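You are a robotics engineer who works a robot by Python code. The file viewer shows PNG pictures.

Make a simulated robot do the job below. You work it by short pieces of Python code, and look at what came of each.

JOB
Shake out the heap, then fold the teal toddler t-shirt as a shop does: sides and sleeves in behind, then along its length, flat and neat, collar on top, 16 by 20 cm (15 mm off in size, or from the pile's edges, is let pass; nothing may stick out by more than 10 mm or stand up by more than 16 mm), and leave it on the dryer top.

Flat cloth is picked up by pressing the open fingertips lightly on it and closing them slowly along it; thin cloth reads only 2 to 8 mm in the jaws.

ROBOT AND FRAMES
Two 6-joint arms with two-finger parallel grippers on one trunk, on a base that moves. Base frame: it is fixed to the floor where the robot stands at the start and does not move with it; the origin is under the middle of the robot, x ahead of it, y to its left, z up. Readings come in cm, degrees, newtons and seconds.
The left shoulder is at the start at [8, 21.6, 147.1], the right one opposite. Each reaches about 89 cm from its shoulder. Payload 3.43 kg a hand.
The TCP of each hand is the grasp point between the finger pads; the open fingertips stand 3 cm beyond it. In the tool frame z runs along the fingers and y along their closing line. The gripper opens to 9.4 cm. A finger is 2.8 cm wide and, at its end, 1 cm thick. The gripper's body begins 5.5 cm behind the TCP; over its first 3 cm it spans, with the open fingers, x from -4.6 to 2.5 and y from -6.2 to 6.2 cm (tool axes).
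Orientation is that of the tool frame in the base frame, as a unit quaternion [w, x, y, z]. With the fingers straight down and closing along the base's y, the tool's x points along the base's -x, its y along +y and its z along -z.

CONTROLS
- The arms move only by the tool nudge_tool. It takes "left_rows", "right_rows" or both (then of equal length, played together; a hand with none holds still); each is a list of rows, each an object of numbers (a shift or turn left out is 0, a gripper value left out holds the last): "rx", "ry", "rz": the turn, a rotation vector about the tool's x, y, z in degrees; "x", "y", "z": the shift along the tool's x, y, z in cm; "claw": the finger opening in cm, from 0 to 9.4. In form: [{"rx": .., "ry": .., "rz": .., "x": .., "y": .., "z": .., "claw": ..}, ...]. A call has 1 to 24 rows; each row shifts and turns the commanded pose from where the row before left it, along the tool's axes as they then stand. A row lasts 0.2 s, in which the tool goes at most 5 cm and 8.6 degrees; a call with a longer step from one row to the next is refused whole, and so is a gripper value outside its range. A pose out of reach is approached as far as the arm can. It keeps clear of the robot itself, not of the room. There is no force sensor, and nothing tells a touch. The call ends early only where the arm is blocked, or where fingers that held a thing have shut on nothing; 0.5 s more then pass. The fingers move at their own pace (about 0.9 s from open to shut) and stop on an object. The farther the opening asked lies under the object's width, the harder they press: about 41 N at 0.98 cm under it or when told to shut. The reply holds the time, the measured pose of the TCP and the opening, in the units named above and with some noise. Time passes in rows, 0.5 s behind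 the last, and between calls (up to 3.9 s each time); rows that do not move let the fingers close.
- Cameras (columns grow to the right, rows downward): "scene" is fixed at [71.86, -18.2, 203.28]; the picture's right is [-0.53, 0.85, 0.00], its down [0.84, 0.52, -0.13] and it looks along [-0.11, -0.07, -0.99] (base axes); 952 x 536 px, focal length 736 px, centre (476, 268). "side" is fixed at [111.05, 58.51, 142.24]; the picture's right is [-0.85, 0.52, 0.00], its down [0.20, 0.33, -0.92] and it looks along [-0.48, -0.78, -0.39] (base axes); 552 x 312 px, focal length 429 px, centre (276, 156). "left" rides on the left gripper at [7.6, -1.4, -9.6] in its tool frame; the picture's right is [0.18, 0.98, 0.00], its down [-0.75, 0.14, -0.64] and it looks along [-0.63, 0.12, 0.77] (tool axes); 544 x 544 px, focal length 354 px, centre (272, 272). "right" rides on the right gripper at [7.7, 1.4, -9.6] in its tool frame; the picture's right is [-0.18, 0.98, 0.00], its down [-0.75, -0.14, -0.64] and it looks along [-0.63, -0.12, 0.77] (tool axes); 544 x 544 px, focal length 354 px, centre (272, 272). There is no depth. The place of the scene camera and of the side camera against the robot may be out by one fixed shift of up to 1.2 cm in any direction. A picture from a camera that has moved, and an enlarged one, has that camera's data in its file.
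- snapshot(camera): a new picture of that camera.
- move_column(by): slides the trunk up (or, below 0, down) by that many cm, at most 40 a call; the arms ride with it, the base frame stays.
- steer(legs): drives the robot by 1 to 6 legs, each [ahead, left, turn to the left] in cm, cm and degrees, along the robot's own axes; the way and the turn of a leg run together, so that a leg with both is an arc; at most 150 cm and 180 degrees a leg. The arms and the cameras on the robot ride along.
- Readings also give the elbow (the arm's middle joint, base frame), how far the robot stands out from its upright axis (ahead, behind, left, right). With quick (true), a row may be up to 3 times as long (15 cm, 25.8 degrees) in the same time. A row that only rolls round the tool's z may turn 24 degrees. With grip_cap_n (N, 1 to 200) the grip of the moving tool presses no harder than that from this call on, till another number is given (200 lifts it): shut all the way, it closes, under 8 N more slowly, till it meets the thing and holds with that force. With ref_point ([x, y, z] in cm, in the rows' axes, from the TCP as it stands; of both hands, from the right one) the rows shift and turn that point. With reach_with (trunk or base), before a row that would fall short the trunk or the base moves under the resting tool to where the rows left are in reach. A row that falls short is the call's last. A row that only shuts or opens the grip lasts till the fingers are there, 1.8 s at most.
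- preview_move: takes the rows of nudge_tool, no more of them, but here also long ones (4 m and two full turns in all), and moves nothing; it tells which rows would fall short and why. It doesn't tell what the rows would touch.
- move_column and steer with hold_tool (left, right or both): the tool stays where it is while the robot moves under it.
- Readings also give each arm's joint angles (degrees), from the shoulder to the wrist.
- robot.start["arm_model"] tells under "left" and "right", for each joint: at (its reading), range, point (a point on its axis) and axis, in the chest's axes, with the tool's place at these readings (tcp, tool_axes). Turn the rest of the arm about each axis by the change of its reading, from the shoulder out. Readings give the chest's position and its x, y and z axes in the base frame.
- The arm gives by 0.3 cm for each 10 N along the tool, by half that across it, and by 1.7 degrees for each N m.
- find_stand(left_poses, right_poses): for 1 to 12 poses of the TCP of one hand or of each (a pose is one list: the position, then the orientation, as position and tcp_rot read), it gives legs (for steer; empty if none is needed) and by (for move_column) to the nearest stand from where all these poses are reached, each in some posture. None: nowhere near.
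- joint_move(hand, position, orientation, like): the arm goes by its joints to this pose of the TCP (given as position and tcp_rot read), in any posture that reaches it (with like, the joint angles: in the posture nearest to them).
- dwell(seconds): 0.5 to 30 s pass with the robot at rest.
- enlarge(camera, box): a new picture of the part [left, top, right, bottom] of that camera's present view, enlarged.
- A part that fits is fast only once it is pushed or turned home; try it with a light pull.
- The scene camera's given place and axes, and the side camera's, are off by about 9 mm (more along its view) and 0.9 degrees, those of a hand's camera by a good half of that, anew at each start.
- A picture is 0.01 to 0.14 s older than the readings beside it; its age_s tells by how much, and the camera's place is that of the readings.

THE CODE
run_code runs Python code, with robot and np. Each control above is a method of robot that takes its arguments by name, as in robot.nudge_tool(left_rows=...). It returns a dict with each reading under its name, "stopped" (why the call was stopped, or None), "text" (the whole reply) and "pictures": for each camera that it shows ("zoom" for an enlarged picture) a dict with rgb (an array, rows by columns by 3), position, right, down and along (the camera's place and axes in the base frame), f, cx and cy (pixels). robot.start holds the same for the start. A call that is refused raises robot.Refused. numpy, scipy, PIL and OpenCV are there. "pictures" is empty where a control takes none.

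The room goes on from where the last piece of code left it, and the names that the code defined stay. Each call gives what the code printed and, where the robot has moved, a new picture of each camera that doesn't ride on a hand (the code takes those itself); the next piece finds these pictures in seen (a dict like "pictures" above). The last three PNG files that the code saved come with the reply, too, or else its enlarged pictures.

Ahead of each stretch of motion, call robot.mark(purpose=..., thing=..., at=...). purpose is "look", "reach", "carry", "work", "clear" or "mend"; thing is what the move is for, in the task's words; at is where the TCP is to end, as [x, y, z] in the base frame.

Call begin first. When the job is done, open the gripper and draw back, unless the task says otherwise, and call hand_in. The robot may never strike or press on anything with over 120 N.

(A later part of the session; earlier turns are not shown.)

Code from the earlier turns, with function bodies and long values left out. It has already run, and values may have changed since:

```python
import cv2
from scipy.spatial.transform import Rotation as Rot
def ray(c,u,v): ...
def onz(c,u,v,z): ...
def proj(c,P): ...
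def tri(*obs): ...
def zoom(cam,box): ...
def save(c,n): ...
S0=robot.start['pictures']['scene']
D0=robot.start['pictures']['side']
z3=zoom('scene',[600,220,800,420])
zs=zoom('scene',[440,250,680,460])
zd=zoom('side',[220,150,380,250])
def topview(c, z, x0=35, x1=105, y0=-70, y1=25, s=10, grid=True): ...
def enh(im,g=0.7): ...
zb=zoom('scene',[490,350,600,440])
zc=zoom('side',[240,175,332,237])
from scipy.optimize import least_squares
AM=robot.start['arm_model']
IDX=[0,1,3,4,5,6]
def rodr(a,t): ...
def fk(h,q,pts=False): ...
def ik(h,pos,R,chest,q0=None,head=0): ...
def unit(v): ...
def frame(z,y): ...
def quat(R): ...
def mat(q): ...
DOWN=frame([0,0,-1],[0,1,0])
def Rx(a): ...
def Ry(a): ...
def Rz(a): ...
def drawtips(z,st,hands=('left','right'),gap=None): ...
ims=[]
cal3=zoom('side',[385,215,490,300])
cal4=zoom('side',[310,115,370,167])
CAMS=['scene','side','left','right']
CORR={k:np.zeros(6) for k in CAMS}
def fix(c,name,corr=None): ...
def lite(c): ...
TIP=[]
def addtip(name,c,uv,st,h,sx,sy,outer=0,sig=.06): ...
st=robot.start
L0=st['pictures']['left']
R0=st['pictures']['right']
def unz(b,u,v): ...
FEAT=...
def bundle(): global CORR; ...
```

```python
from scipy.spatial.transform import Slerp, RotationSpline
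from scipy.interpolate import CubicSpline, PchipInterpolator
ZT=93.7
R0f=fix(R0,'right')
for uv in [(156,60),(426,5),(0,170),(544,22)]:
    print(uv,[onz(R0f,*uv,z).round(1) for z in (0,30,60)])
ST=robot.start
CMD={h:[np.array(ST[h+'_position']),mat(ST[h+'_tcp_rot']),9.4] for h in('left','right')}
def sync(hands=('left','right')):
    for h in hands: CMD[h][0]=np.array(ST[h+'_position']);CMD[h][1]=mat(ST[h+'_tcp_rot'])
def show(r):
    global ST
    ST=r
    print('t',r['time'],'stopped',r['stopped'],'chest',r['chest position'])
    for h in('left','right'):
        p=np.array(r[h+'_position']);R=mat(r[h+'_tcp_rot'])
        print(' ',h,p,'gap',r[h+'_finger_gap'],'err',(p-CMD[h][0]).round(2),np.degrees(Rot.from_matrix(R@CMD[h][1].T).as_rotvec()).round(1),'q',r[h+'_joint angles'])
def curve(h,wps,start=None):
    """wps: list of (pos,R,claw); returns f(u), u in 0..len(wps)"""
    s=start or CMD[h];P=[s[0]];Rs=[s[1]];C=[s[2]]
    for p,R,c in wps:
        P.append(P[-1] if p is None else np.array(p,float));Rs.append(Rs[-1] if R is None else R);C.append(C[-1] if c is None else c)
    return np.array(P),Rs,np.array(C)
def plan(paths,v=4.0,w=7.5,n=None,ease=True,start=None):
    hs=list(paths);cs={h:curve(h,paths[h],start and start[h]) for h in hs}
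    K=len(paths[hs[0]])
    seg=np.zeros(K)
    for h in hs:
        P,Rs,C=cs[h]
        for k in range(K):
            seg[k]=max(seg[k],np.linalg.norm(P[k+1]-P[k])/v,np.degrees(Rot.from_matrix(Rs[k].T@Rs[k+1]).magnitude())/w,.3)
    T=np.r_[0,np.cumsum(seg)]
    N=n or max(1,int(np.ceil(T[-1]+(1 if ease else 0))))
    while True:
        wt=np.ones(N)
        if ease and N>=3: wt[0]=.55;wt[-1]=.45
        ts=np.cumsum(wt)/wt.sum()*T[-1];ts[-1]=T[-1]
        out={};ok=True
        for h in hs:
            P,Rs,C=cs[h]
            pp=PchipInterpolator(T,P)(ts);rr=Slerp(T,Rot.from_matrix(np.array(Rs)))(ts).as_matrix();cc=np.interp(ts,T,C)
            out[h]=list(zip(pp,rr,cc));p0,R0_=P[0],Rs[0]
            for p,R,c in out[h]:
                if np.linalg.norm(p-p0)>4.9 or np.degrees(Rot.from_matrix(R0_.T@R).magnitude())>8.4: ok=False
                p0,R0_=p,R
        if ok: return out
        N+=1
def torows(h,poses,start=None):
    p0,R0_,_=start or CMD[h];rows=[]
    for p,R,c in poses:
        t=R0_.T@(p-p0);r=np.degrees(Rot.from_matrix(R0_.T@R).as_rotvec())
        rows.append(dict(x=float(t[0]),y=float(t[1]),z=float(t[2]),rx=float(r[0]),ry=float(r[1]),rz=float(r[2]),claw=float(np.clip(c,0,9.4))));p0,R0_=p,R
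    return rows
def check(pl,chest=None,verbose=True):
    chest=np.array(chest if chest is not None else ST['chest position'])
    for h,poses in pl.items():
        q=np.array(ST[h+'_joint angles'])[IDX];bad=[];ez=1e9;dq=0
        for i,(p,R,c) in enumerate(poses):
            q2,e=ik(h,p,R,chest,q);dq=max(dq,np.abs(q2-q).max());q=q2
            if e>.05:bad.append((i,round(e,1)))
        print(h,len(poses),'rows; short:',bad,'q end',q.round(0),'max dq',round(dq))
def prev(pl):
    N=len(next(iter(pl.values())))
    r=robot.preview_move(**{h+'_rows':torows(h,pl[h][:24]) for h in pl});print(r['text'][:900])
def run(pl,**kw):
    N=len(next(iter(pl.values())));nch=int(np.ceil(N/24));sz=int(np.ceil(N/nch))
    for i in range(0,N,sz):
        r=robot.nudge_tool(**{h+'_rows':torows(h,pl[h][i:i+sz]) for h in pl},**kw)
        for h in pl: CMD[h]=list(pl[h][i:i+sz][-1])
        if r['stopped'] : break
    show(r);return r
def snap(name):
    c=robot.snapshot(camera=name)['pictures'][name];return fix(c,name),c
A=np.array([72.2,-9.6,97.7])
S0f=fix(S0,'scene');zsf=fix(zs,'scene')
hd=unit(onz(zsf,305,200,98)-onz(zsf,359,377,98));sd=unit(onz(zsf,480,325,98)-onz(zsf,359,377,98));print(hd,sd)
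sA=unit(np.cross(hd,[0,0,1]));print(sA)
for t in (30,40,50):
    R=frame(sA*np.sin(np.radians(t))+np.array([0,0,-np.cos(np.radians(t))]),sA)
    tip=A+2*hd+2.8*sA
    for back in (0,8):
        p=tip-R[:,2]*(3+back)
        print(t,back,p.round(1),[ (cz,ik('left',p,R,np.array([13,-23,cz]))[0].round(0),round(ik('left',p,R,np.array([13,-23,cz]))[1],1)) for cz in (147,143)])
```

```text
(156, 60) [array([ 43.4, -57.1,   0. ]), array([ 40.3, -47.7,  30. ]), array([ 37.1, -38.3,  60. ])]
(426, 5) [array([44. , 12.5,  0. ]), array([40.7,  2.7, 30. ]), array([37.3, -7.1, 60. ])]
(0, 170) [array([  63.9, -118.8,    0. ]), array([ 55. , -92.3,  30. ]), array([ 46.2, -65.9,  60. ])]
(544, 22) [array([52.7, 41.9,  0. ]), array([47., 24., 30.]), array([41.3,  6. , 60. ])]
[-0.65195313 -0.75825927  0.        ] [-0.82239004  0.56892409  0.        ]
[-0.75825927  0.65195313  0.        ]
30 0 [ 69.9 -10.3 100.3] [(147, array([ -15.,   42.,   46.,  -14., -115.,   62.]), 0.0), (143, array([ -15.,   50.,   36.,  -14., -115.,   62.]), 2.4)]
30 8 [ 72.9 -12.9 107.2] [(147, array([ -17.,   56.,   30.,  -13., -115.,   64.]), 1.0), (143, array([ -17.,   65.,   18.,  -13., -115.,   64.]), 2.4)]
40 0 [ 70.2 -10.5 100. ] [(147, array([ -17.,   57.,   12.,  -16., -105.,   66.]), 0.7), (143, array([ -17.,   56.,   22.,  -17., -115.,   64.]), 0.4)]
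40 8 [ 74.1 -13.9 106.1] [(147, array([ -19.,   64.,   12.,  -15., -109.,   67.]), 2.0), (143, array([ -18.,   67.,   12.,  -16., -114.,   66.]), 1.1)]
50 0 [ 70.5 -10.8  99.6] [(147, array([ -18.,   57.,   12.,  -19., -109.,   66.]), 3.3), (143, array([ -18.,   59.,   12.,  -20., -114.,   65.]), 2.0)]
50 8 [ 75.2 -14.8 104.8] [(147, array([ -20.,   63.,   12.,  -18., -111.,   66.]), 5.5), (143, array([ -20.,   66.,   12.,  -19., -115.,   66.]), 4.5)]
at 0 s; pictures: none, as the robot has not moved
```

```python
def tilted(az,t,ysign=1):
    s=np.array([np.cos(np.radians(az)),np.sin(np.radians(az)),0.])
    z=s*np.sin(np.radians(t))+np.array([0,0,-np.cos(np.radians(t))])
    y=s*np.cos(np.radians(t))+np.array([0,0,np.sin(np.radians(t))])
    return frame(z,ysign*y)
RA=tilted(139,22)
pre=np.array([70.5,-11.5,106.5])
print(ik('left',pre,RA,np.array([13,-23,147.1])))
pl=plan({'left':[(pre-[13,-23,0],RA,6.0)]})
check(pl);prev(pl)
robot.mark(purpose='reach',thing='hem corner of the t-shirt',at=list(pre))
r=run(pl)
```

```text
(array([ -15.32722714,   43.64860737,   52.71755641,  -11.24990282,
       -115.        ,   61.01549709]), 3.5210141144039837)
left 9 rows; short: [(4, 0.1), (5, 1.2), (6, 2.3), (7, 3.2), (8, 3.5)] q end [ -15.   44.   53.  -11. -115.   61.] max dq 8
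left hand would fall short: row 6, 7, 8, 9 (row 6: joint 5 at its end (1 is at the shoulder); short by 1.7 cm and 7.0 degrees; no clear posture reaches the last pose from here; it does with the tool turned by [-20.0, -23.0, 0.0] degrees about the base axes; with reach_with the robot looks for a place from which the rows are in reach)
t 1.6 stopped None chest [0.03, 0.01, 147.11]
  left [ 58.53  16.48 103.63] gap 7.02 err [ 1.03  4.98 -2.87] [ -8.8  -4.  -20.9] q [-9.2, 32.2, 0.0, 73.8, -9.6, -115.2, 33.4]
  right [ 38.95 -24.7   99.94] gap 9.4 err [ 0.02  0.   -0.03] [0. 0. 0.] q [5.8, -4.8, 0.0, 119.3, 0.0, -114.4, -5.9]
at 2 s; pictures: scene, side
```

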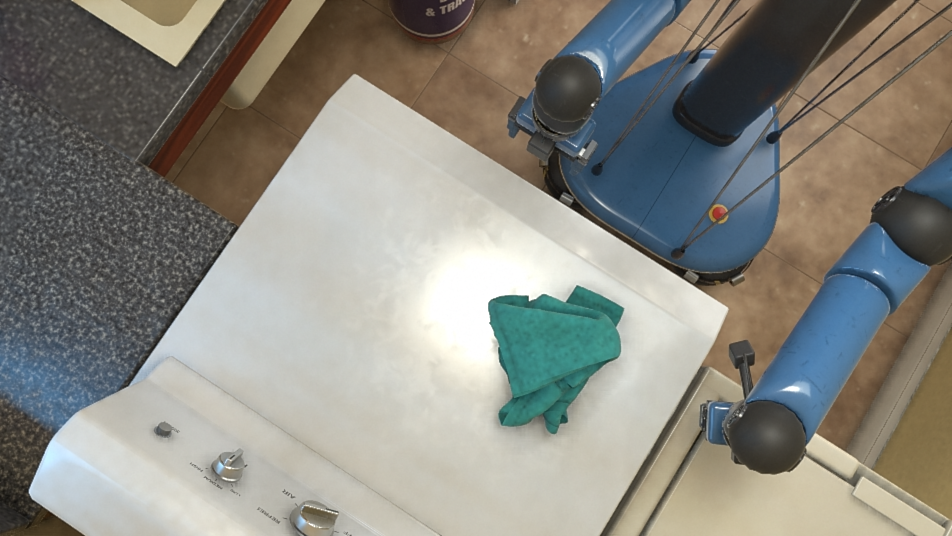

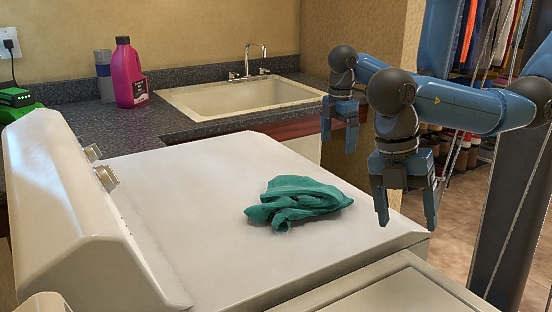

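```python
robot.mark(purpose='reach',thing='hem corner of the t-shirt',at=[71.5,-6.5,107.2])
r=robot.move_column(by=3.6);print(r['text'][:300])
r=robot.steer(legs=[[13,-23,0]]);print(r['text'])
ST=r;sync();CMD['left'][2]=7.0
c,c0=snap('left');save(c,'a.png');LA=c0
```

```text
time: 2.8
left_position: [58.58, 16.54, 107.17]
left_tcp_rot: [-0.046, -0.236, 0.965, 0.102]
left_finger_gap: 7.02
left_joint angles: [-9.1, 32.2, 0.0, 73.8, -9.6, -115.1, 33.2]
left_elbow: [30.2, 18.0, 122.0]
right_position: [38.97, -24.72, 103.49]
right_tcp_rot: [0.0, -0.001, 1.0, 0.0]
right_finge
time: 8.9
left_position: [71.08, -5.53, 107.21]
left_tcp_rot: [-0.046, -0.236, 0.965, 0.102]
left_finger_gap: 7.02
left_joint angles: [-9.1, 32.2, 0.0, 73.8, -9.6, -115.2, 33.2]
left_elbow: [42.7, -4.1, 122.0]
right_position: [51.48, -46.79, 103.55]
right_tcp_rot: [0.0, -0.001, 1.0, 0.0]
right_finger_gap: 9.4
right_joint angles: [5.8, -4.8, 0.0, 119.3, 0.0, -114.5, -5.9]
right_elbow: [21.2, -43.7, 114.3]
trunk travel left (down, up): [-83.8, 0.2]
robot x, y, heading: [12.35, -21.96, -0.2]
stands out: [66.0, 41.0, 37.0, 37.0]
chest position: [12.56, -22.08, 150.69]
chest axes: [[1.0, 0.0, -0.0002], [0.0, 1.0, 0.0001], [0.0002, -0.0001, 1.0]]
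stopped in leg 1: the robot was blocked (the scanner: something stands in the base's way); the commanded pose is now the measured one
at 9 s; pictures: scene, side, a.png
```

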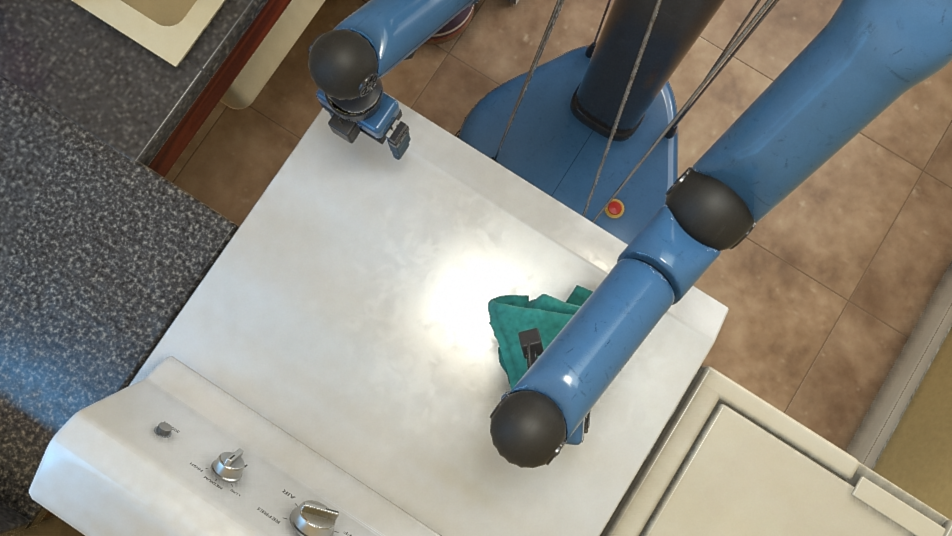

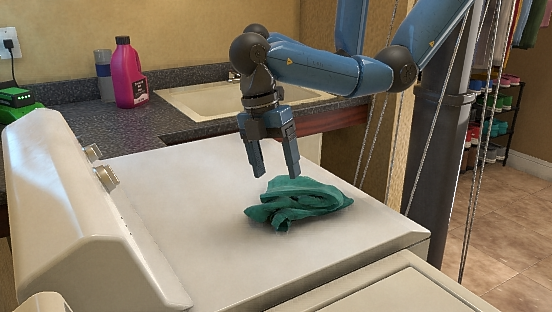

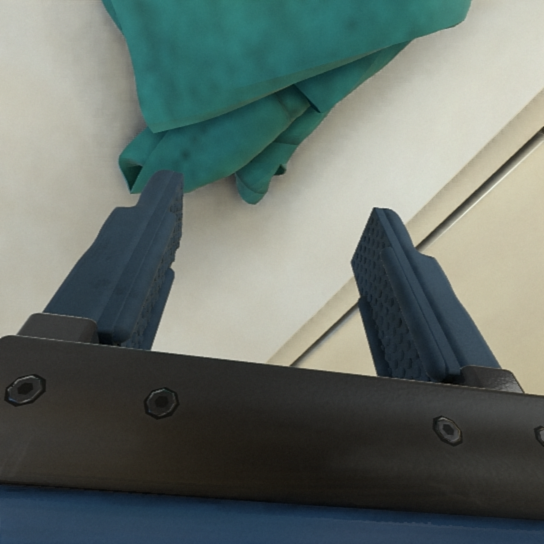

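```python
def fz(cam,box):
    c=zoom(cam,box);return fix(c,cam),c
def up(im,k=2): return cv2.resize(im,None,fx=k,fy=k,interpolation=cv2.INTER_CUBIC)
f1,h1=fz('left',[100,0,340,240]);save(up(enh(h1['rgb'])),'a.png')
f2,s2=fz('side',[235,140,327,192]);save(up(drawtips(f2,ST)),'b.png')
f3,s3=fz('scene',[320,90,430,170]);save(drawtips(f3,ST),'c.png')
for P in [[72.21,-9.58,98.28],[76.45,-8.86,96.21],[66.69,-3.65,98.73],[70.99,-0.94,94.19]]: print(2*proj(f1,P))
```

```text
[226.85609423 619.1112276 ]
[131.77062434 879.93863287]
[990.84594508 509.99886153]
[831.22316186 785.20924258]
at 9 s; pictures: a.png, b.png, c.png
```

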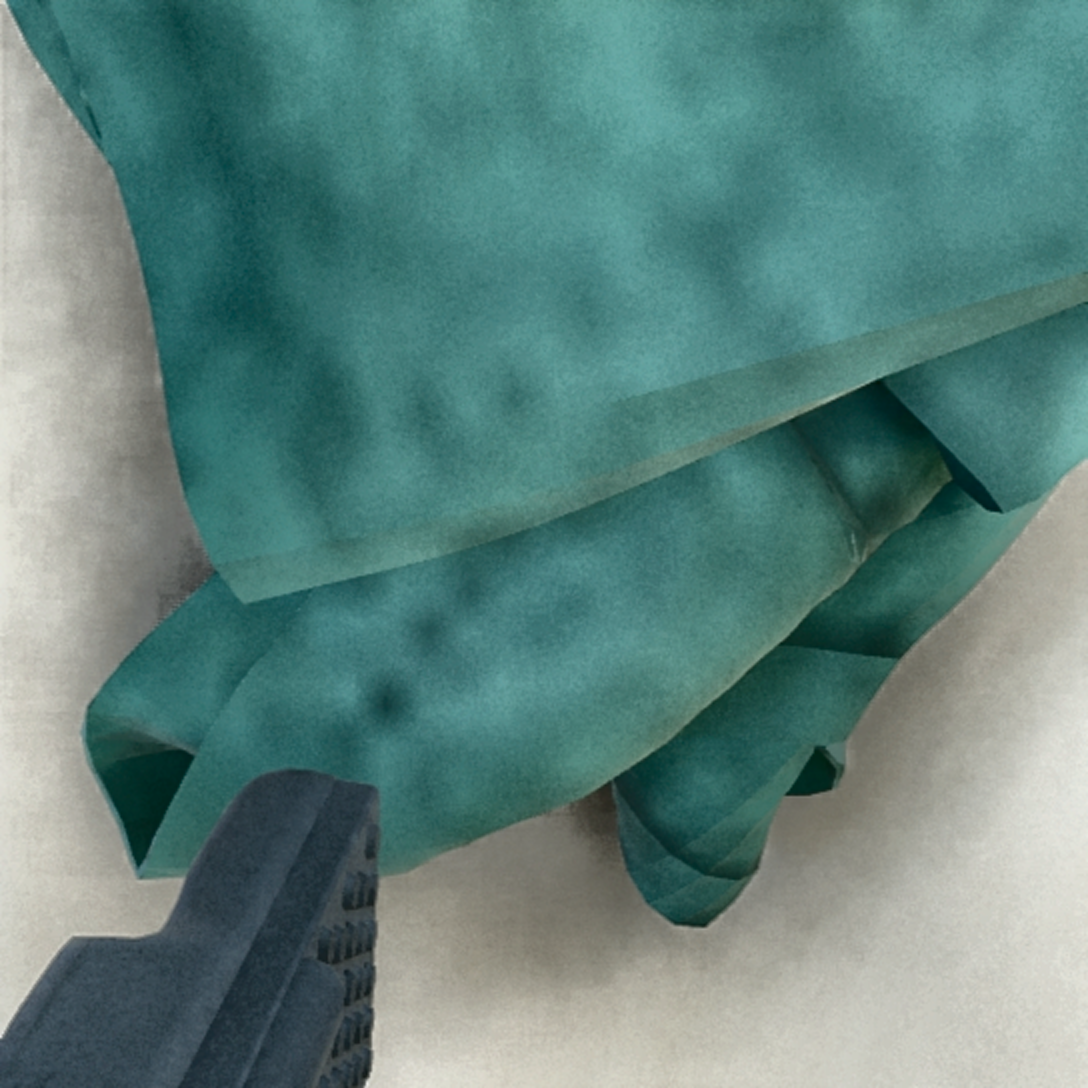

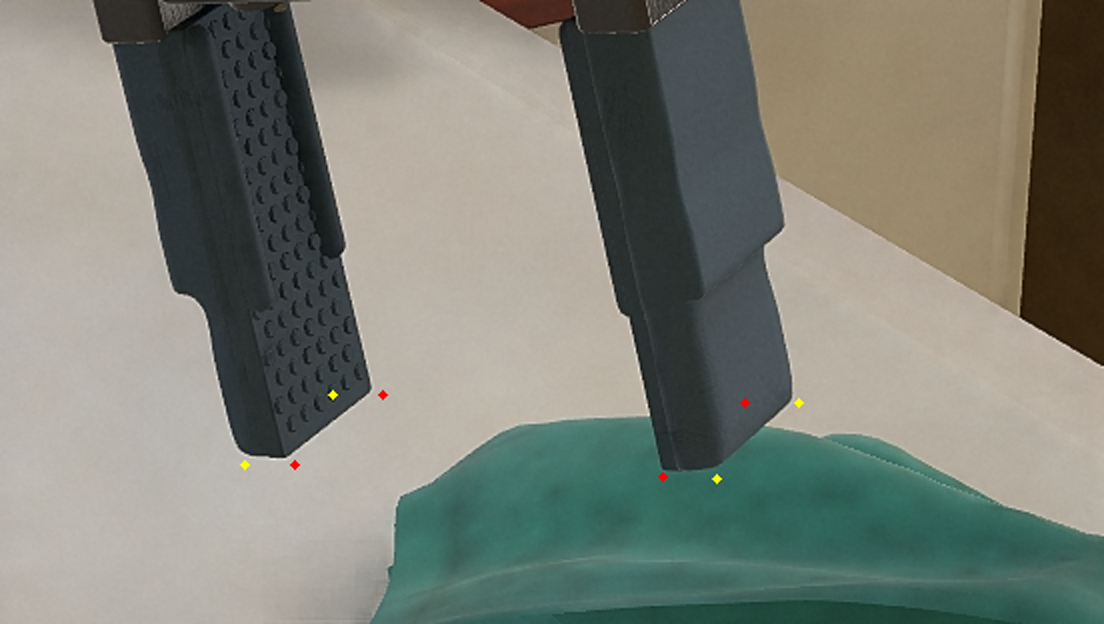

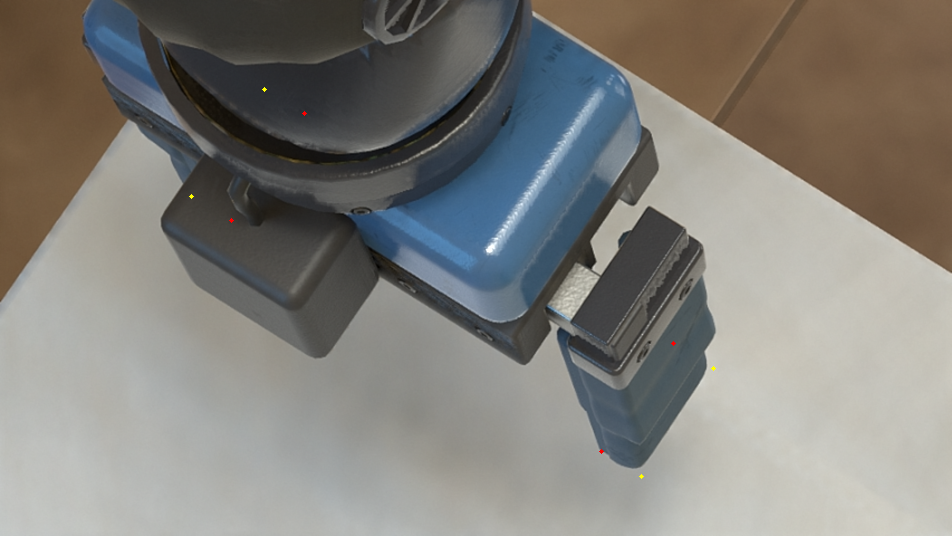

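```python
for uv,sx,sy in [((286,458),-1,-1),((371,390),1,-1),((662,469),-1,1)]: addtip('side',s2,np.array(uv)/2,ST,'left',sx,sy,sig=.1)
addtip('scene',s3,(636,468),ST,'right',-1,1,.85,sig=.15);addtip('scene',s3,(707,366),ST,'right',1,1,.85,sig=.15)
FEAT[1].append(('left',lite(h1),(245/2,602/2)));FEAT[2].append(('left',lite(h1),(140/2,878/2)));FEAT[3].append(('left',lite(h1),(1000/2,512/2)))
bundle()
f1=fix(h1,'left');zbf=fix(zb,'scene')
for uv in [(215,565),(185,490),(160,370),(120,190)]: print(onz(f1,uv[0]/2,uv[1]/2,98.4).round(2))
for uv in [(282,265),(270,220),(257,160)]: print('s',onz(zbf,*uv,98.4).round(2))
def ok(pl,chest=None):
    chest=np.array(chest if chest is not None else ST['chest position']);good=True
    for h,poses in pl.items():
        q=np.array(ST[h+'_joint angles'])[IDX];bad=[];dq=0
        for i,(p,R,c) in enumerate(poses):
            q2,e=ik(h,p,R,chest,q);dq=max(dq,np.abs(q2-q).max());q=q2
            if e>.05:bad.append((i,round(e,1)))
        print(h,len(poses),'rows; short:',bad,'q end',q.round(0),'max dq',round(dq));good&=not bad
    return good
def pv(pl):
    r=robot.preview_move(**{h+'_rows':torows(h,pl[h][:24]) for h in pl});t=r['text'];print(t[:700]);return 'short' not in t
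ch=np.array(ST['chest position'])
for t in (24,28,32):
    R=tilted(139,t);tip=np.array([72.2,-9.6,97.3])+2.3*hd+2.2*sA
    print(t,[(dz,ik('left',tip-3*R[:,2]+[0,0,dz],R,ch)[0].round(0),round(ik('left',tip-3*R[:,2]+[0,0,dz],R,ch)[1],1)) for dz in (0,3)])
```

```text
{'scene': array([-0.2 ,  0.43, -0.92,  0.81,  0.19,  1.21]), 'side': array([-0.28,  0.42,  0.15,  0.19,  1.27,  1.19]), 'left': array([ 0.03, -0.04, -0.08, -0.23, -0.08,  0.85]), 'right': array([ 0.03,  0.09, -0.47,  0.39, -0.05,  1.2 ])} 0.09
[ 0.6 -0.4  0.8 -1.7  1.   0.2  1.5 -0.5  0.8  0.3  0.2  1.6  1.5  0.1
 -0.1 -0.2 -0.7 -0.3  2.6  0.1  0.3 -1.4  1.2 -0.2  3.6 -0.   0.4  0.2
 -0.5 -0.  -0.  -0.   0.  -0.2  0.2  0.4  0.3  0.1  0.4 -0.2 -2.8 -0.5
 -0.   0.3 -0.2 -0.2  0.2 -0.1  0.2 -0.1  0.   0.3 -0.3  0.   0.3 -0.2
 -0.2 -0.1 -0.1 -0.1 -0.  -0.2  0.1  0.3 -0.1  0.1  0.2 -0.   0.5  0.
 -0.2  0.1 -0.  -0.1  0.   0.3 -0.5  0.2  0.2 -0.6  0.6 -0.3  0.2  0.2
 -0.1  0.1 -0.1  0.   0.3  0.2 -0.1 -0.2 -0.2  0.3 -0.1 -0.3  0.  -0.1
  0.   0.1 -0. ]
[[52.61 -2.59 94.8 ]
 [72.1  -9.51 98.15]
 [76.39 -8.77 96.15]
 [66.65 -3.57 98.69]
 [70.92 -0.88 94.14]
 [43.54 11.25 91.13]]
[71.76 -9.92 98.4 ]
[ 71.27 -10.46  98.4 ]
[ 70.43 -11.1   98.4 ]
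[ 69.32 -11.97  98.4 ]
s [ 71.89 -10.04  98.4 ]
s [ 71.17 -10.83  98.4 ]
s [ 70.16 -11.82  98.4 ]
24 [(0, array([ -16.,   41.,   42.,  -10., -105.,   64.]), 0.0), (3, array([ -16.,   40.,   50.,  -11., -112.,   63.]), 0.0)]
28 [(0, array([ -16.,   47.,   30.,  -12., -102.,   65.]), 0.0), (3, array([ -16.,   44.,   41.,  -12., -111.,   64.]), 0.0)]
32 [(0, array([-17.,  55.,  12., -13., -96.,  68.]), 0.5), (3, array([ -17.,   50.,   28.,  -13., -108.,   65.]), 0.0)]
at 9 s; pictures: none, as the robot has not moved
```

```python
RA=tilted(139,26)
tip=np.array([70.35,-11.35,97.3])+2.3*sA
gA=tip-3*RA[:,2]
pl=plan({'left':[(gA+[0.6,-0.4,3.2],tilted(139,22),6.2),(gA,RA,6.2)]},v=2.5,w=6)
robot.mark(purpose='reach',thing='hem corner of the t-shirt',at=list(gA))
if ok(pl) and pv(pl):
    r=run(pl)
    c,c0=snap('left');save(up(c['rgb']),'a.png')
    f2,s2=fz('side',[225,165,340,235]);save(up(f2['rgb']),'b.png')
```

```text
left 7 rows; short: [(0, 0.2), (1, 0.1)] q end [ -16.   42.   40.  -11. -106.   64.] max dq 8
at 9 s; pictures: none, as the robot has not moved
```

```python
pl=plan({'left':[([71.2,-7.5,105.3],tilted(122,12.5),6.6),(gA+[0.6,-0.4,3.0],tilted(139,22),6.2),(gA,RA,6.2)]},v=2.5,w=6)
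if ok(pl) and pv(pl):
    r=run(pl)
    c,c0=snap('left');save(up(c['rgb']),'a.png')
    f2,s2=fz('side',[225,165,340,235]);save(up(f2['rgb']),'b.png')
```

```text
left 7 rows; short: [] q end [ -16.   42.   40.  -11. -106.   64.] max dq 8
every row is in reach
t 10.8 stopped None chest [12.58, -22.09, 150.69]
  left [ 69.64 -10.77 100.03] gap 6.12 err [ 0.04 -0.06  0.03] [-0.   0.1 -0.1] q [-16.1, 42.5, 0.0, 39.6, -11.1, -105.8, 64.2]
  right [ 51.49 -46.79 103.54] gap 9.4 err [ 0.01  0.   -0.01] [0. 0. 0.] q [5.8, -4.8, 0.0, 119.3, 0.0, -114.5, -5.9]
at 11 s; pictures: scene, side, a.png, b.png
```

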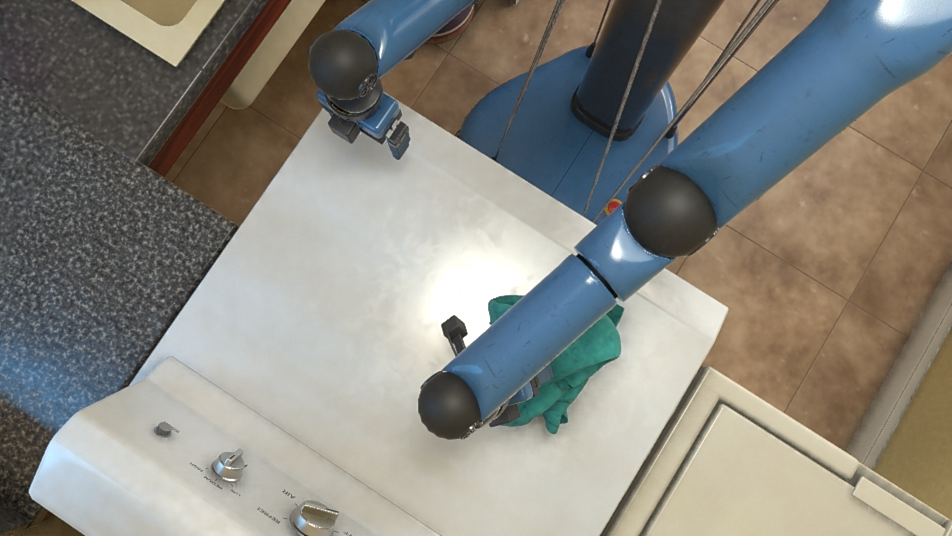

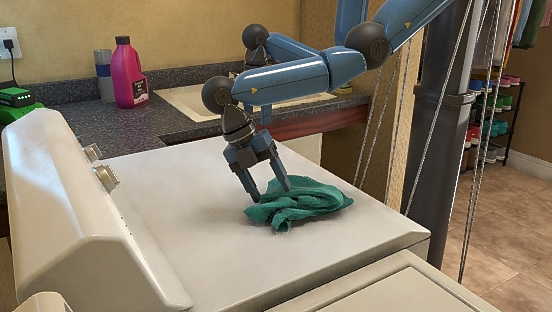

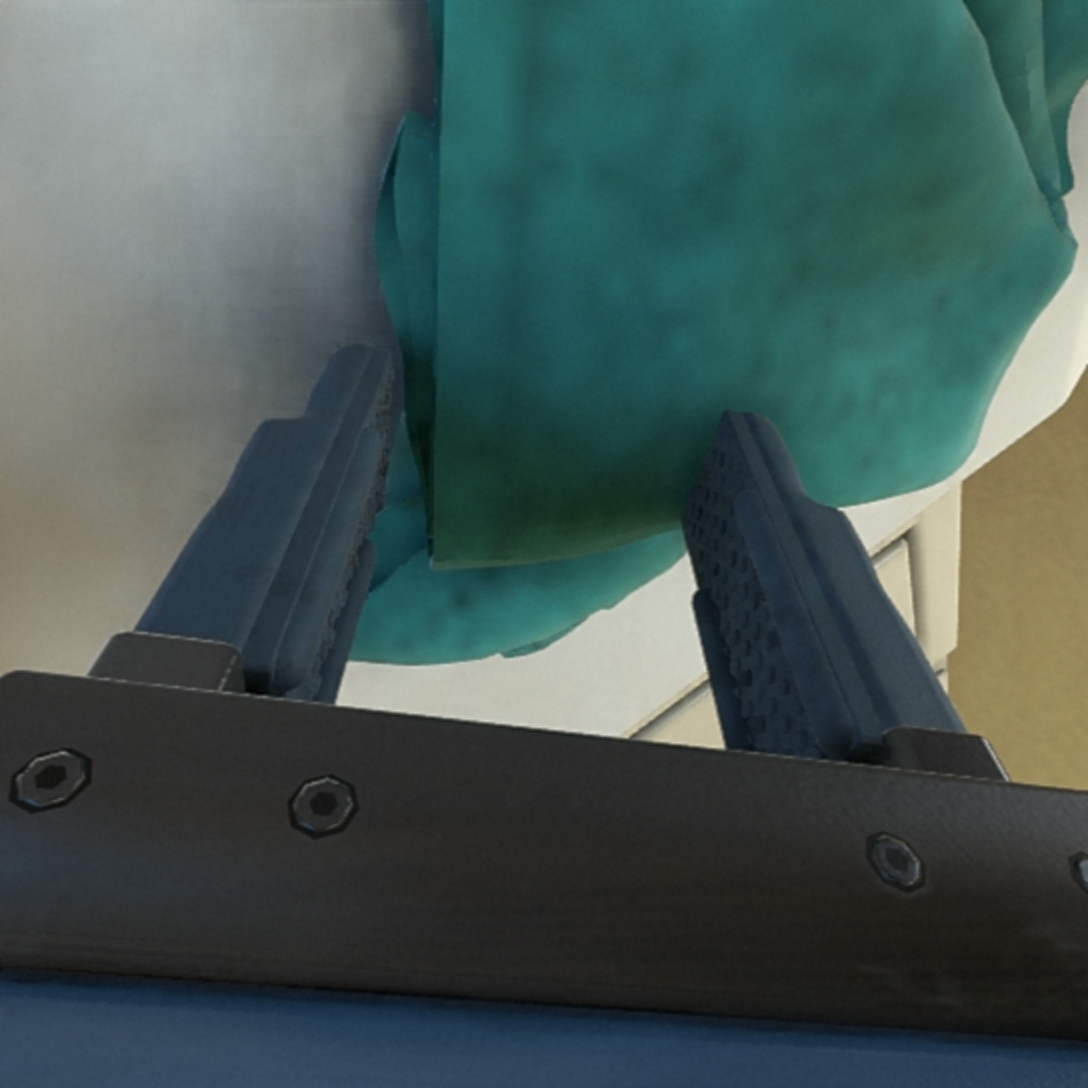

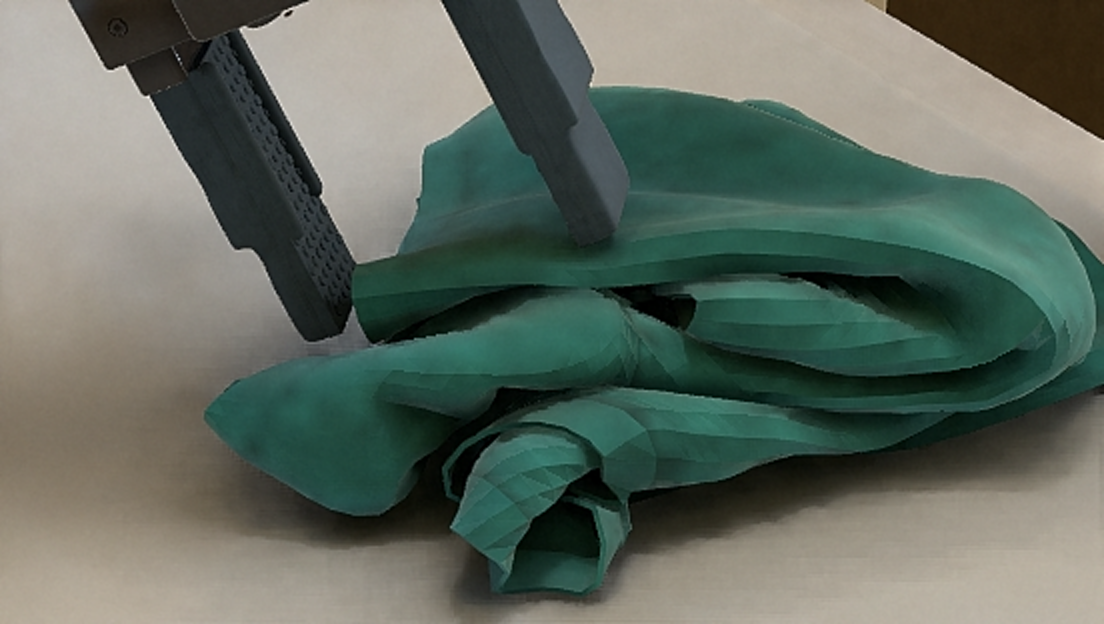

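```python
def closing(hs,n=7,to=0.0,shift=None):
    pl={}
    for h in hs:
        p,R,c=CMD[h];d=np.zeros(3) if not shift else np.array(shift[h],float)
        pl[h]=[(p+d*(i+1)/n,R,c+(to-c)*(i+1)/n) for i in range(n)]
    return pl
r=run(closing(['left'],7))
c,c0=snap('left');save(up(c['rgb']),'a.png')
f2,s2=fz('side',[225,165,340,235]);save(up(f2['rgb']),'b.png')
```

```text
t 14.9 stopped None chest [12.56, -22.08, 150.69]
  left [ 69.56 -10.75 100.  ] gap 0.47 err [-0.04 -0.04  0.  ] [ 0.   0.3 -0.1] q [-16.1, 42.5, 0.0, 39.6, -11.1, -105.8, 64.2]
  right [ 51.48 -46.78 103.55] gap 9.4 err [0.   0.01 0.  ] [0. 0. 0.] q [5.8, -4.8, 0.0, 119.3, 0.0, -114.5, -5.9]
at 15 s; pictures: scene, side, a.png, b.png
```

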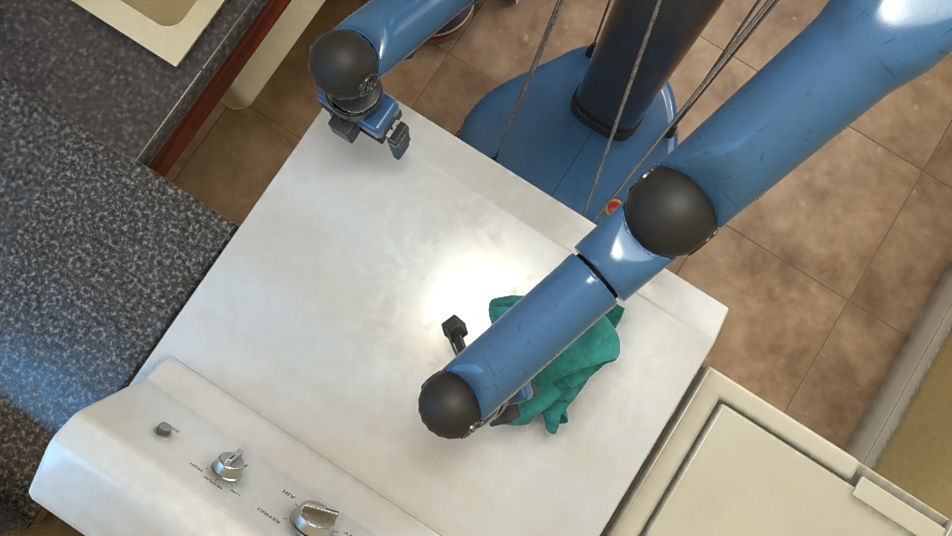

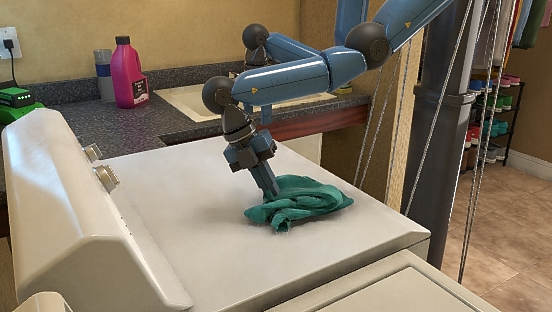

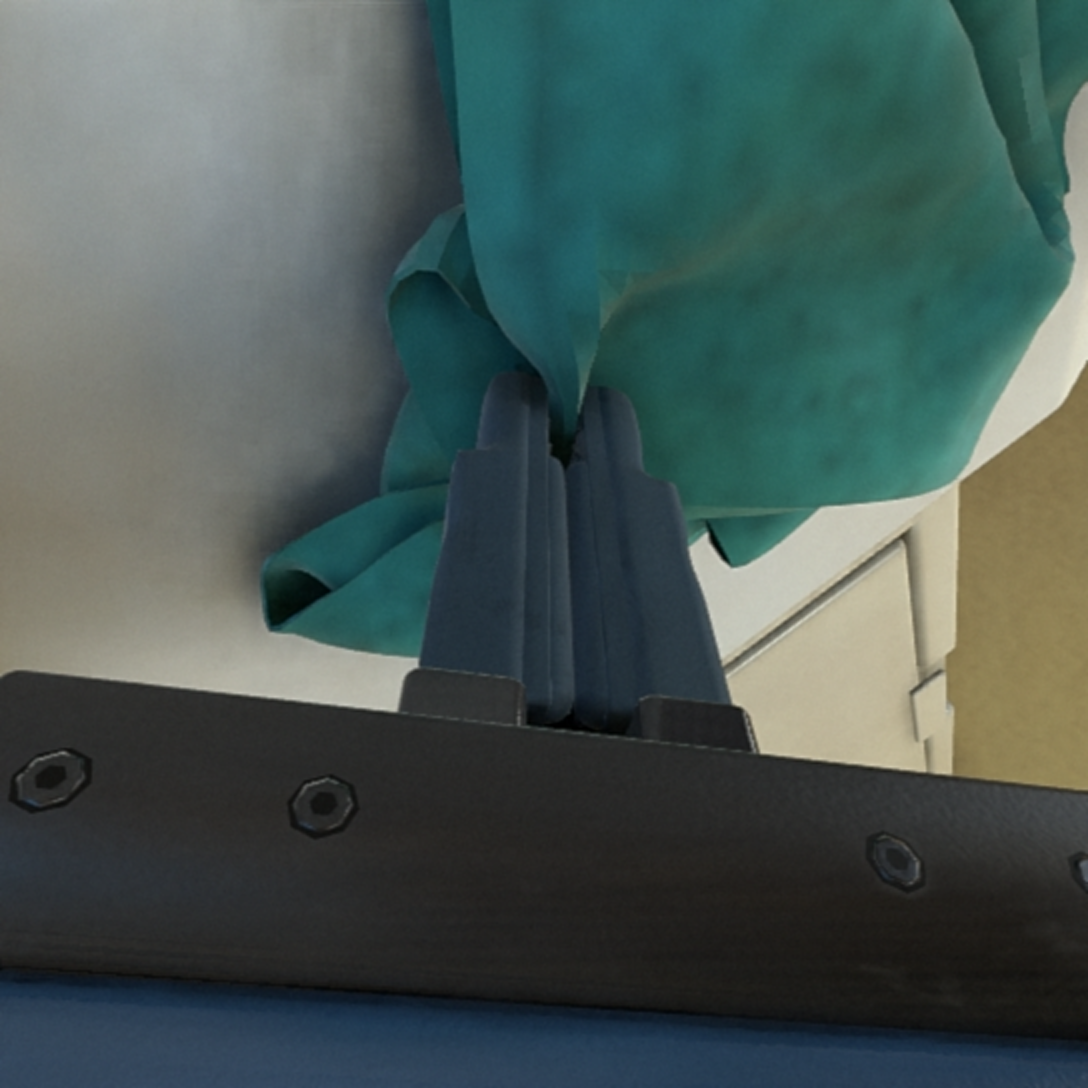

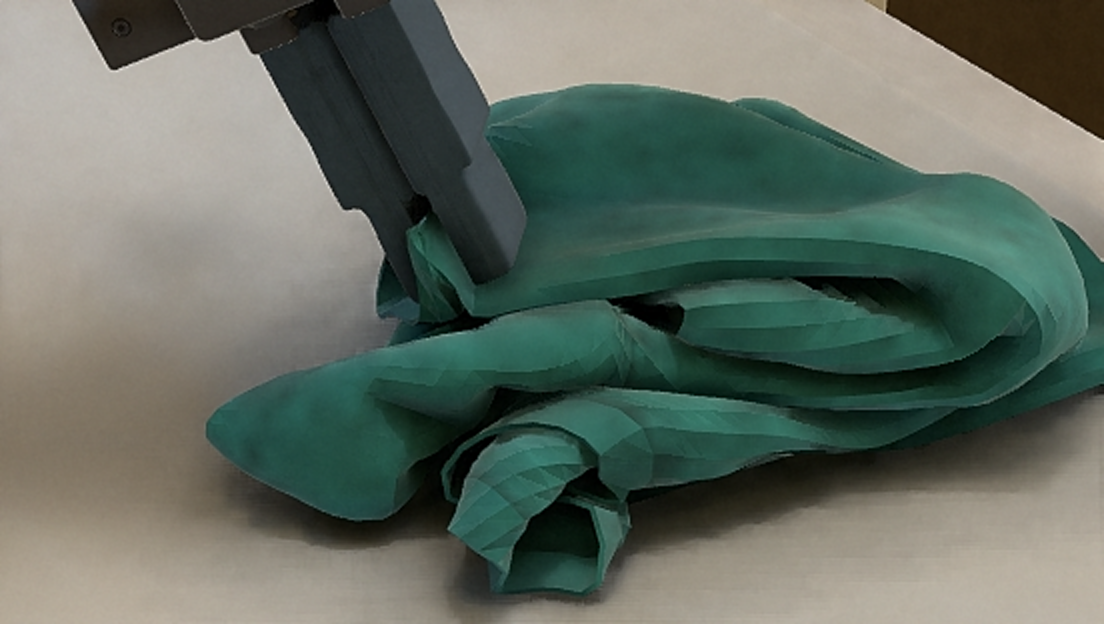

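```python
R1=tilted(139,8);R2=tilted(0,25,-1)@np.eye(3);R2=Rz(-15)@R2;R3=tilted(0,65,-1)
pl=plan({'left':[([68.5,-10,107],R1,0),([68,-11,120],R2,0),([68,-14,143],R3,0)]},v=3.2,w=6.5)
robot.mark(purpose='work',thing='shake out the t-shirt',at=[68,-14,143])
if ok(pl) and pv(pl):
    r=run(pl)
    c,c0=snap('left');save(up(c['rgb']),'a.png')
```

```text
left 18 rows; short: [(2, 0.3), (3, 0.7), (4, 0.7), (5, 0.5), (6, 0.2)] q end [ -25.   31.  137.  -23. -104.   95.] max dq 15
at 15 s; pictures: none, as the robot has not moved
```

```python
R1=Ry(-12)@tilted(139,14);R2=Rz(-12)@tilted(0,36,-1);R3=tilted(0,65,-1)
pl=plan({'left':[([68.5,-10,107],R1,0),([68,-11,120],R2,0),([68,-14,143],R3,0)]},v=3.2,w=6.5)
if ok(pl) and pv(pl):
    r=run(pl)
    c,c0=snap('left');save(up(c['rgb']),'a.png')
```

```text
left 20 rows; short: [] q end [ -25.   31.  137.  -23. -104.   95.] max dq 15
every row is in reach
t 19.6 stopped None chest [12.57, -22.08, 150.69]
  left [ 68.02 -13.95 143.03] gap 0.43 err [0.02 0.05 0.03] [0.  0.2 0. ] q [-25.0, 30.8, 0.0, 137.4, -23.3, -104.3, 95.1]
  right [ 51.48 -46.79 103.54] gap 9.4 err [ 0.    0.   -0.01] [0. 0. 0.] q [5.8, -4.8, 0.0, 119.3, 0.0, -114.5, -5.9]
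at 20 s; pictures: scene, side, a.png
```

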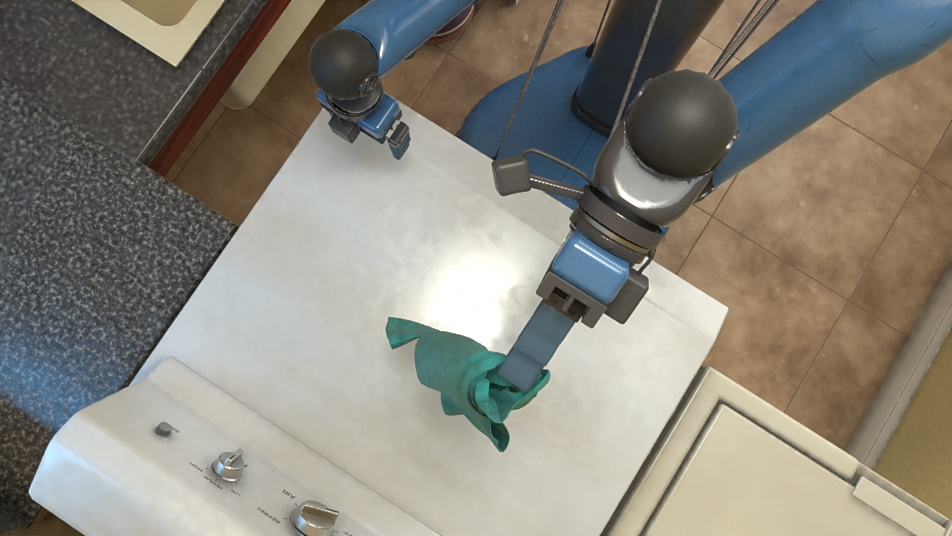

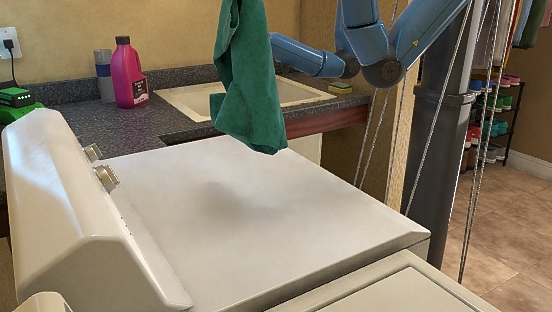

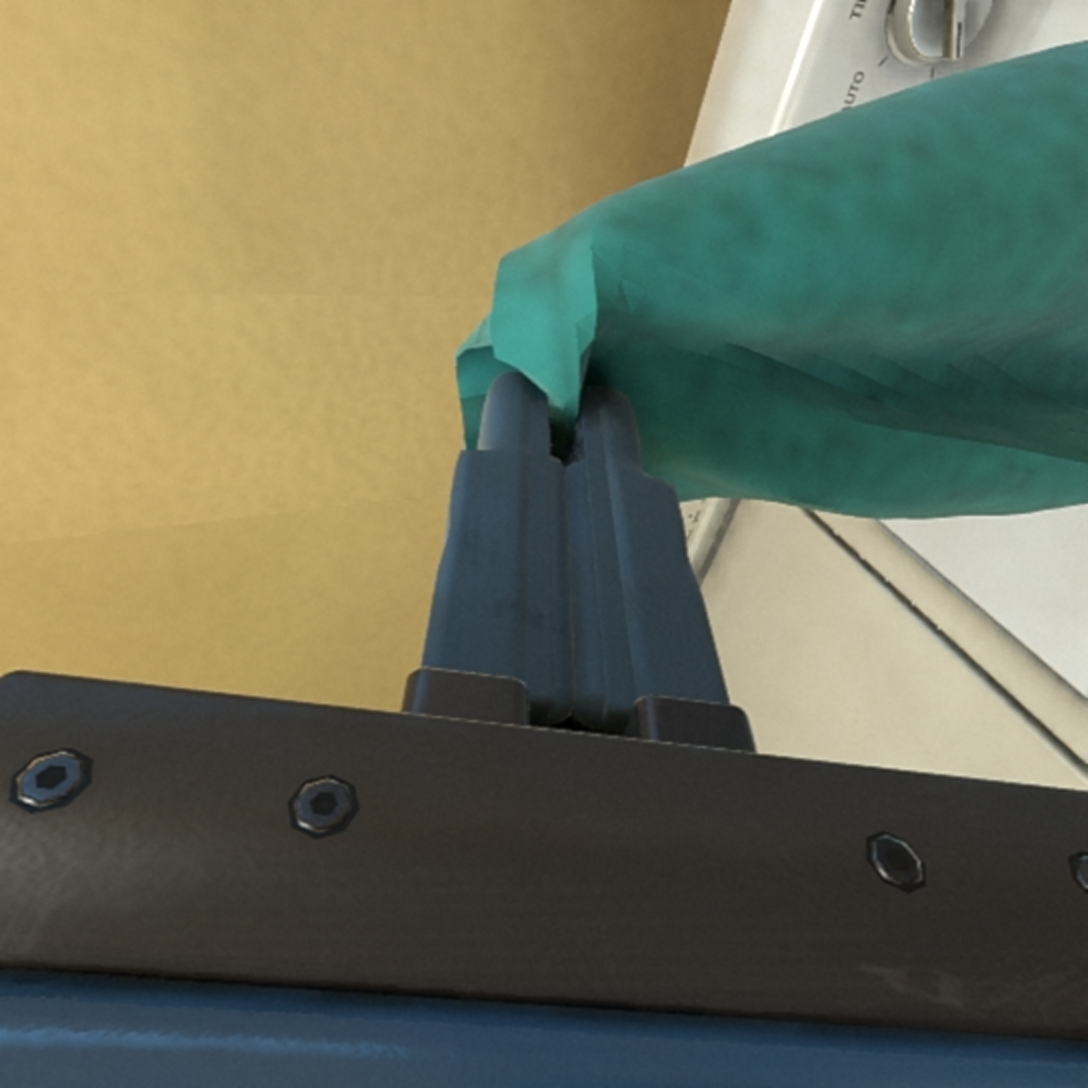

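```python
f1,s1=fz('scene',[370,295,570,460]);save(enh(f1['rgb']),'a.png')
f2,s2=fz('side',[180,0,320,85]);f3,s3=fz('side',[180,80,320,165])
save(np.vstack([up(enh(f2['rgb'],.6)),up(enh(f3['rgb'],.6))]),'b.png')
c,c0=snap('right');save(c,'c.png')
```

```text
at 25 s; pictures: a.png, b.png, c.png
```

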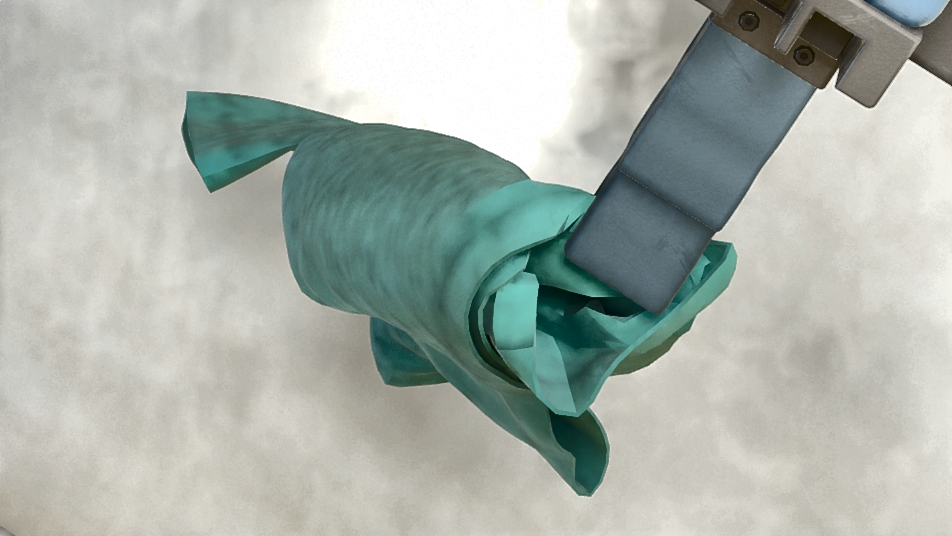

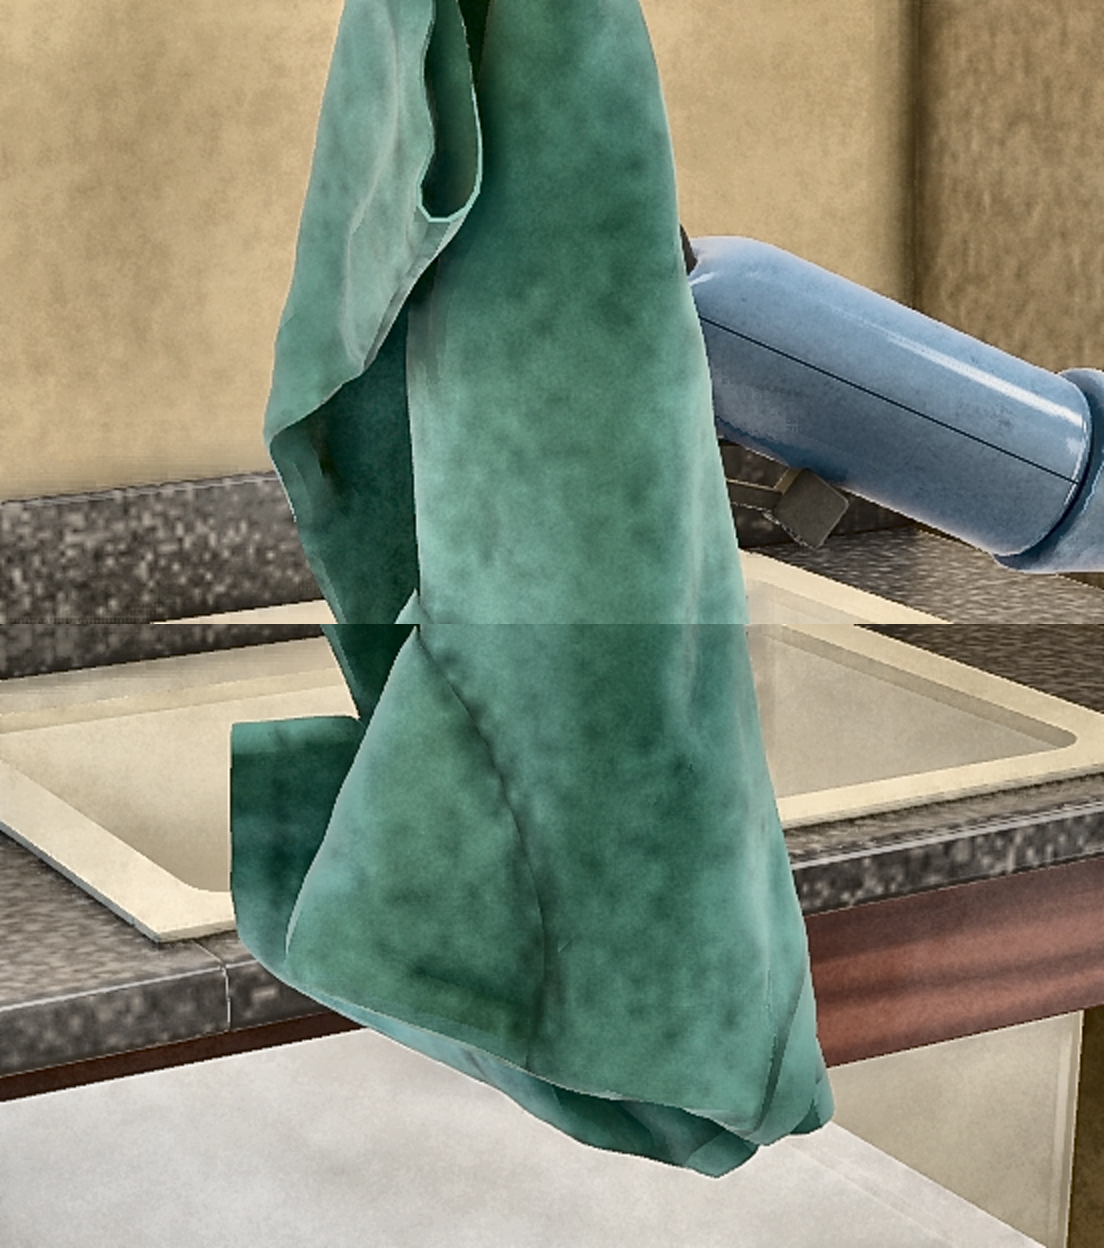

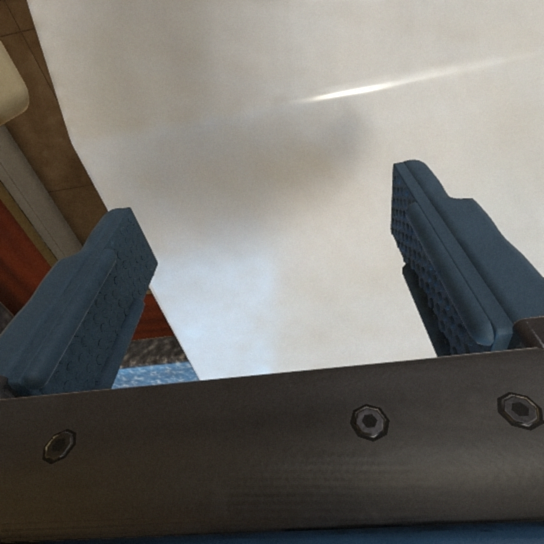

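```python
sc=[(585,495),(605,455),(188,92),(210,191),(385,385),(372,320),(735,245),(575,415),(300,290)]
sd_=[(f2,440/2,220/2),(f2,268/2,435/2),(f3,232/2,(722-624)/2),(f3,240/2,(940-624)/2),(f3,288/2,(975-624)/2),(f3,765/2,(1143-624)/2),(f3,830/2,(1120-624)/2),(f3,718/2,(1177-624)/2)]
for d in sd_:
    print(d[1:],[(uv,)+tri((f1,*uv),d) for uv in sc if tri((f1,*uv),d)[1][0]<.6])
f4,s4=fz('scene',[455,345,565,435]);save(enh(f4['rgb']),'a.png')
f5,s5=fz('side',[200,0,292,52]);save(up(enh(f5['rgb'],.6)),'b.png')
c,c0=snap('left');save(up(enh(c['rgb'])),'c.png')
```

```text
(220.0, 110.0) [((585, 495), array([ 76.22, -10.44, 131.33]), [0.15, 0.15]), ((605, 455), array([ 75.44, -10.79, 131.25]), [0.39, 0.39]), ((575, 415), array([ 74.88, -12.08, 131.08]), [0.31, 0.31])]
(134.0, 217.5) [((188, 92), array([ 73.08, -27.67, 123.28]), [0.13, 0.13]), ((210, 191), array([ 74.86, -24.99, 123.91]), [0.43, 0.43]), ((385, 385), array([ 77.52, -17.15, 125.38]), [0.26, 0.26]), ((300, 290), array([ 76.23, -20.92, 124.67]), [0.06, 0.06])]
(116.0, 49.0) [((210, 191), array([ 75.6 , -25.89, 116.56]), [0.0, 0.0]), ((300, 290), array([ 77.06, -21.41, 117.77]), [0.38, 0.38])]
(120.0, 158.0) [((188, 92), array([ 73.69, -29.73, 108.37]), [0.48, 0.48]), ((210, 191), array([ 75.76, -26.49, 109.71]), [0.19, 0.19]), ((385, 385), array([ 78.77, -17.2 , 112.94]), [0.59, 0.59]), ((300, 290), array([ 77.32, -21.63, 111.39]), [0.23, 0.23])]
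(144.0, 175.5) [((188, 92), array([ 73.02, -29.58, 107.15]), [0.27, 0.27]), ((385, 385), array([ 78.25, -16.94, 111.93]), [0.06, 0.06]), ((372, 320), array([ 76.96, -18.82, 111.11]), [0.38, 0.38]), ((300, 290), array([ 76.76, -21.39, 110.32]), [0.46, 0.46])]
(382.5, 259.5) []
(415.0, 248.0) [((735, 245), array([ 66.55,  -8.22, 108.14]), [0.26, 0.26])]
(359.0, 276.5) []
at 25 s; pictures: a.png, b.png, c.png
```

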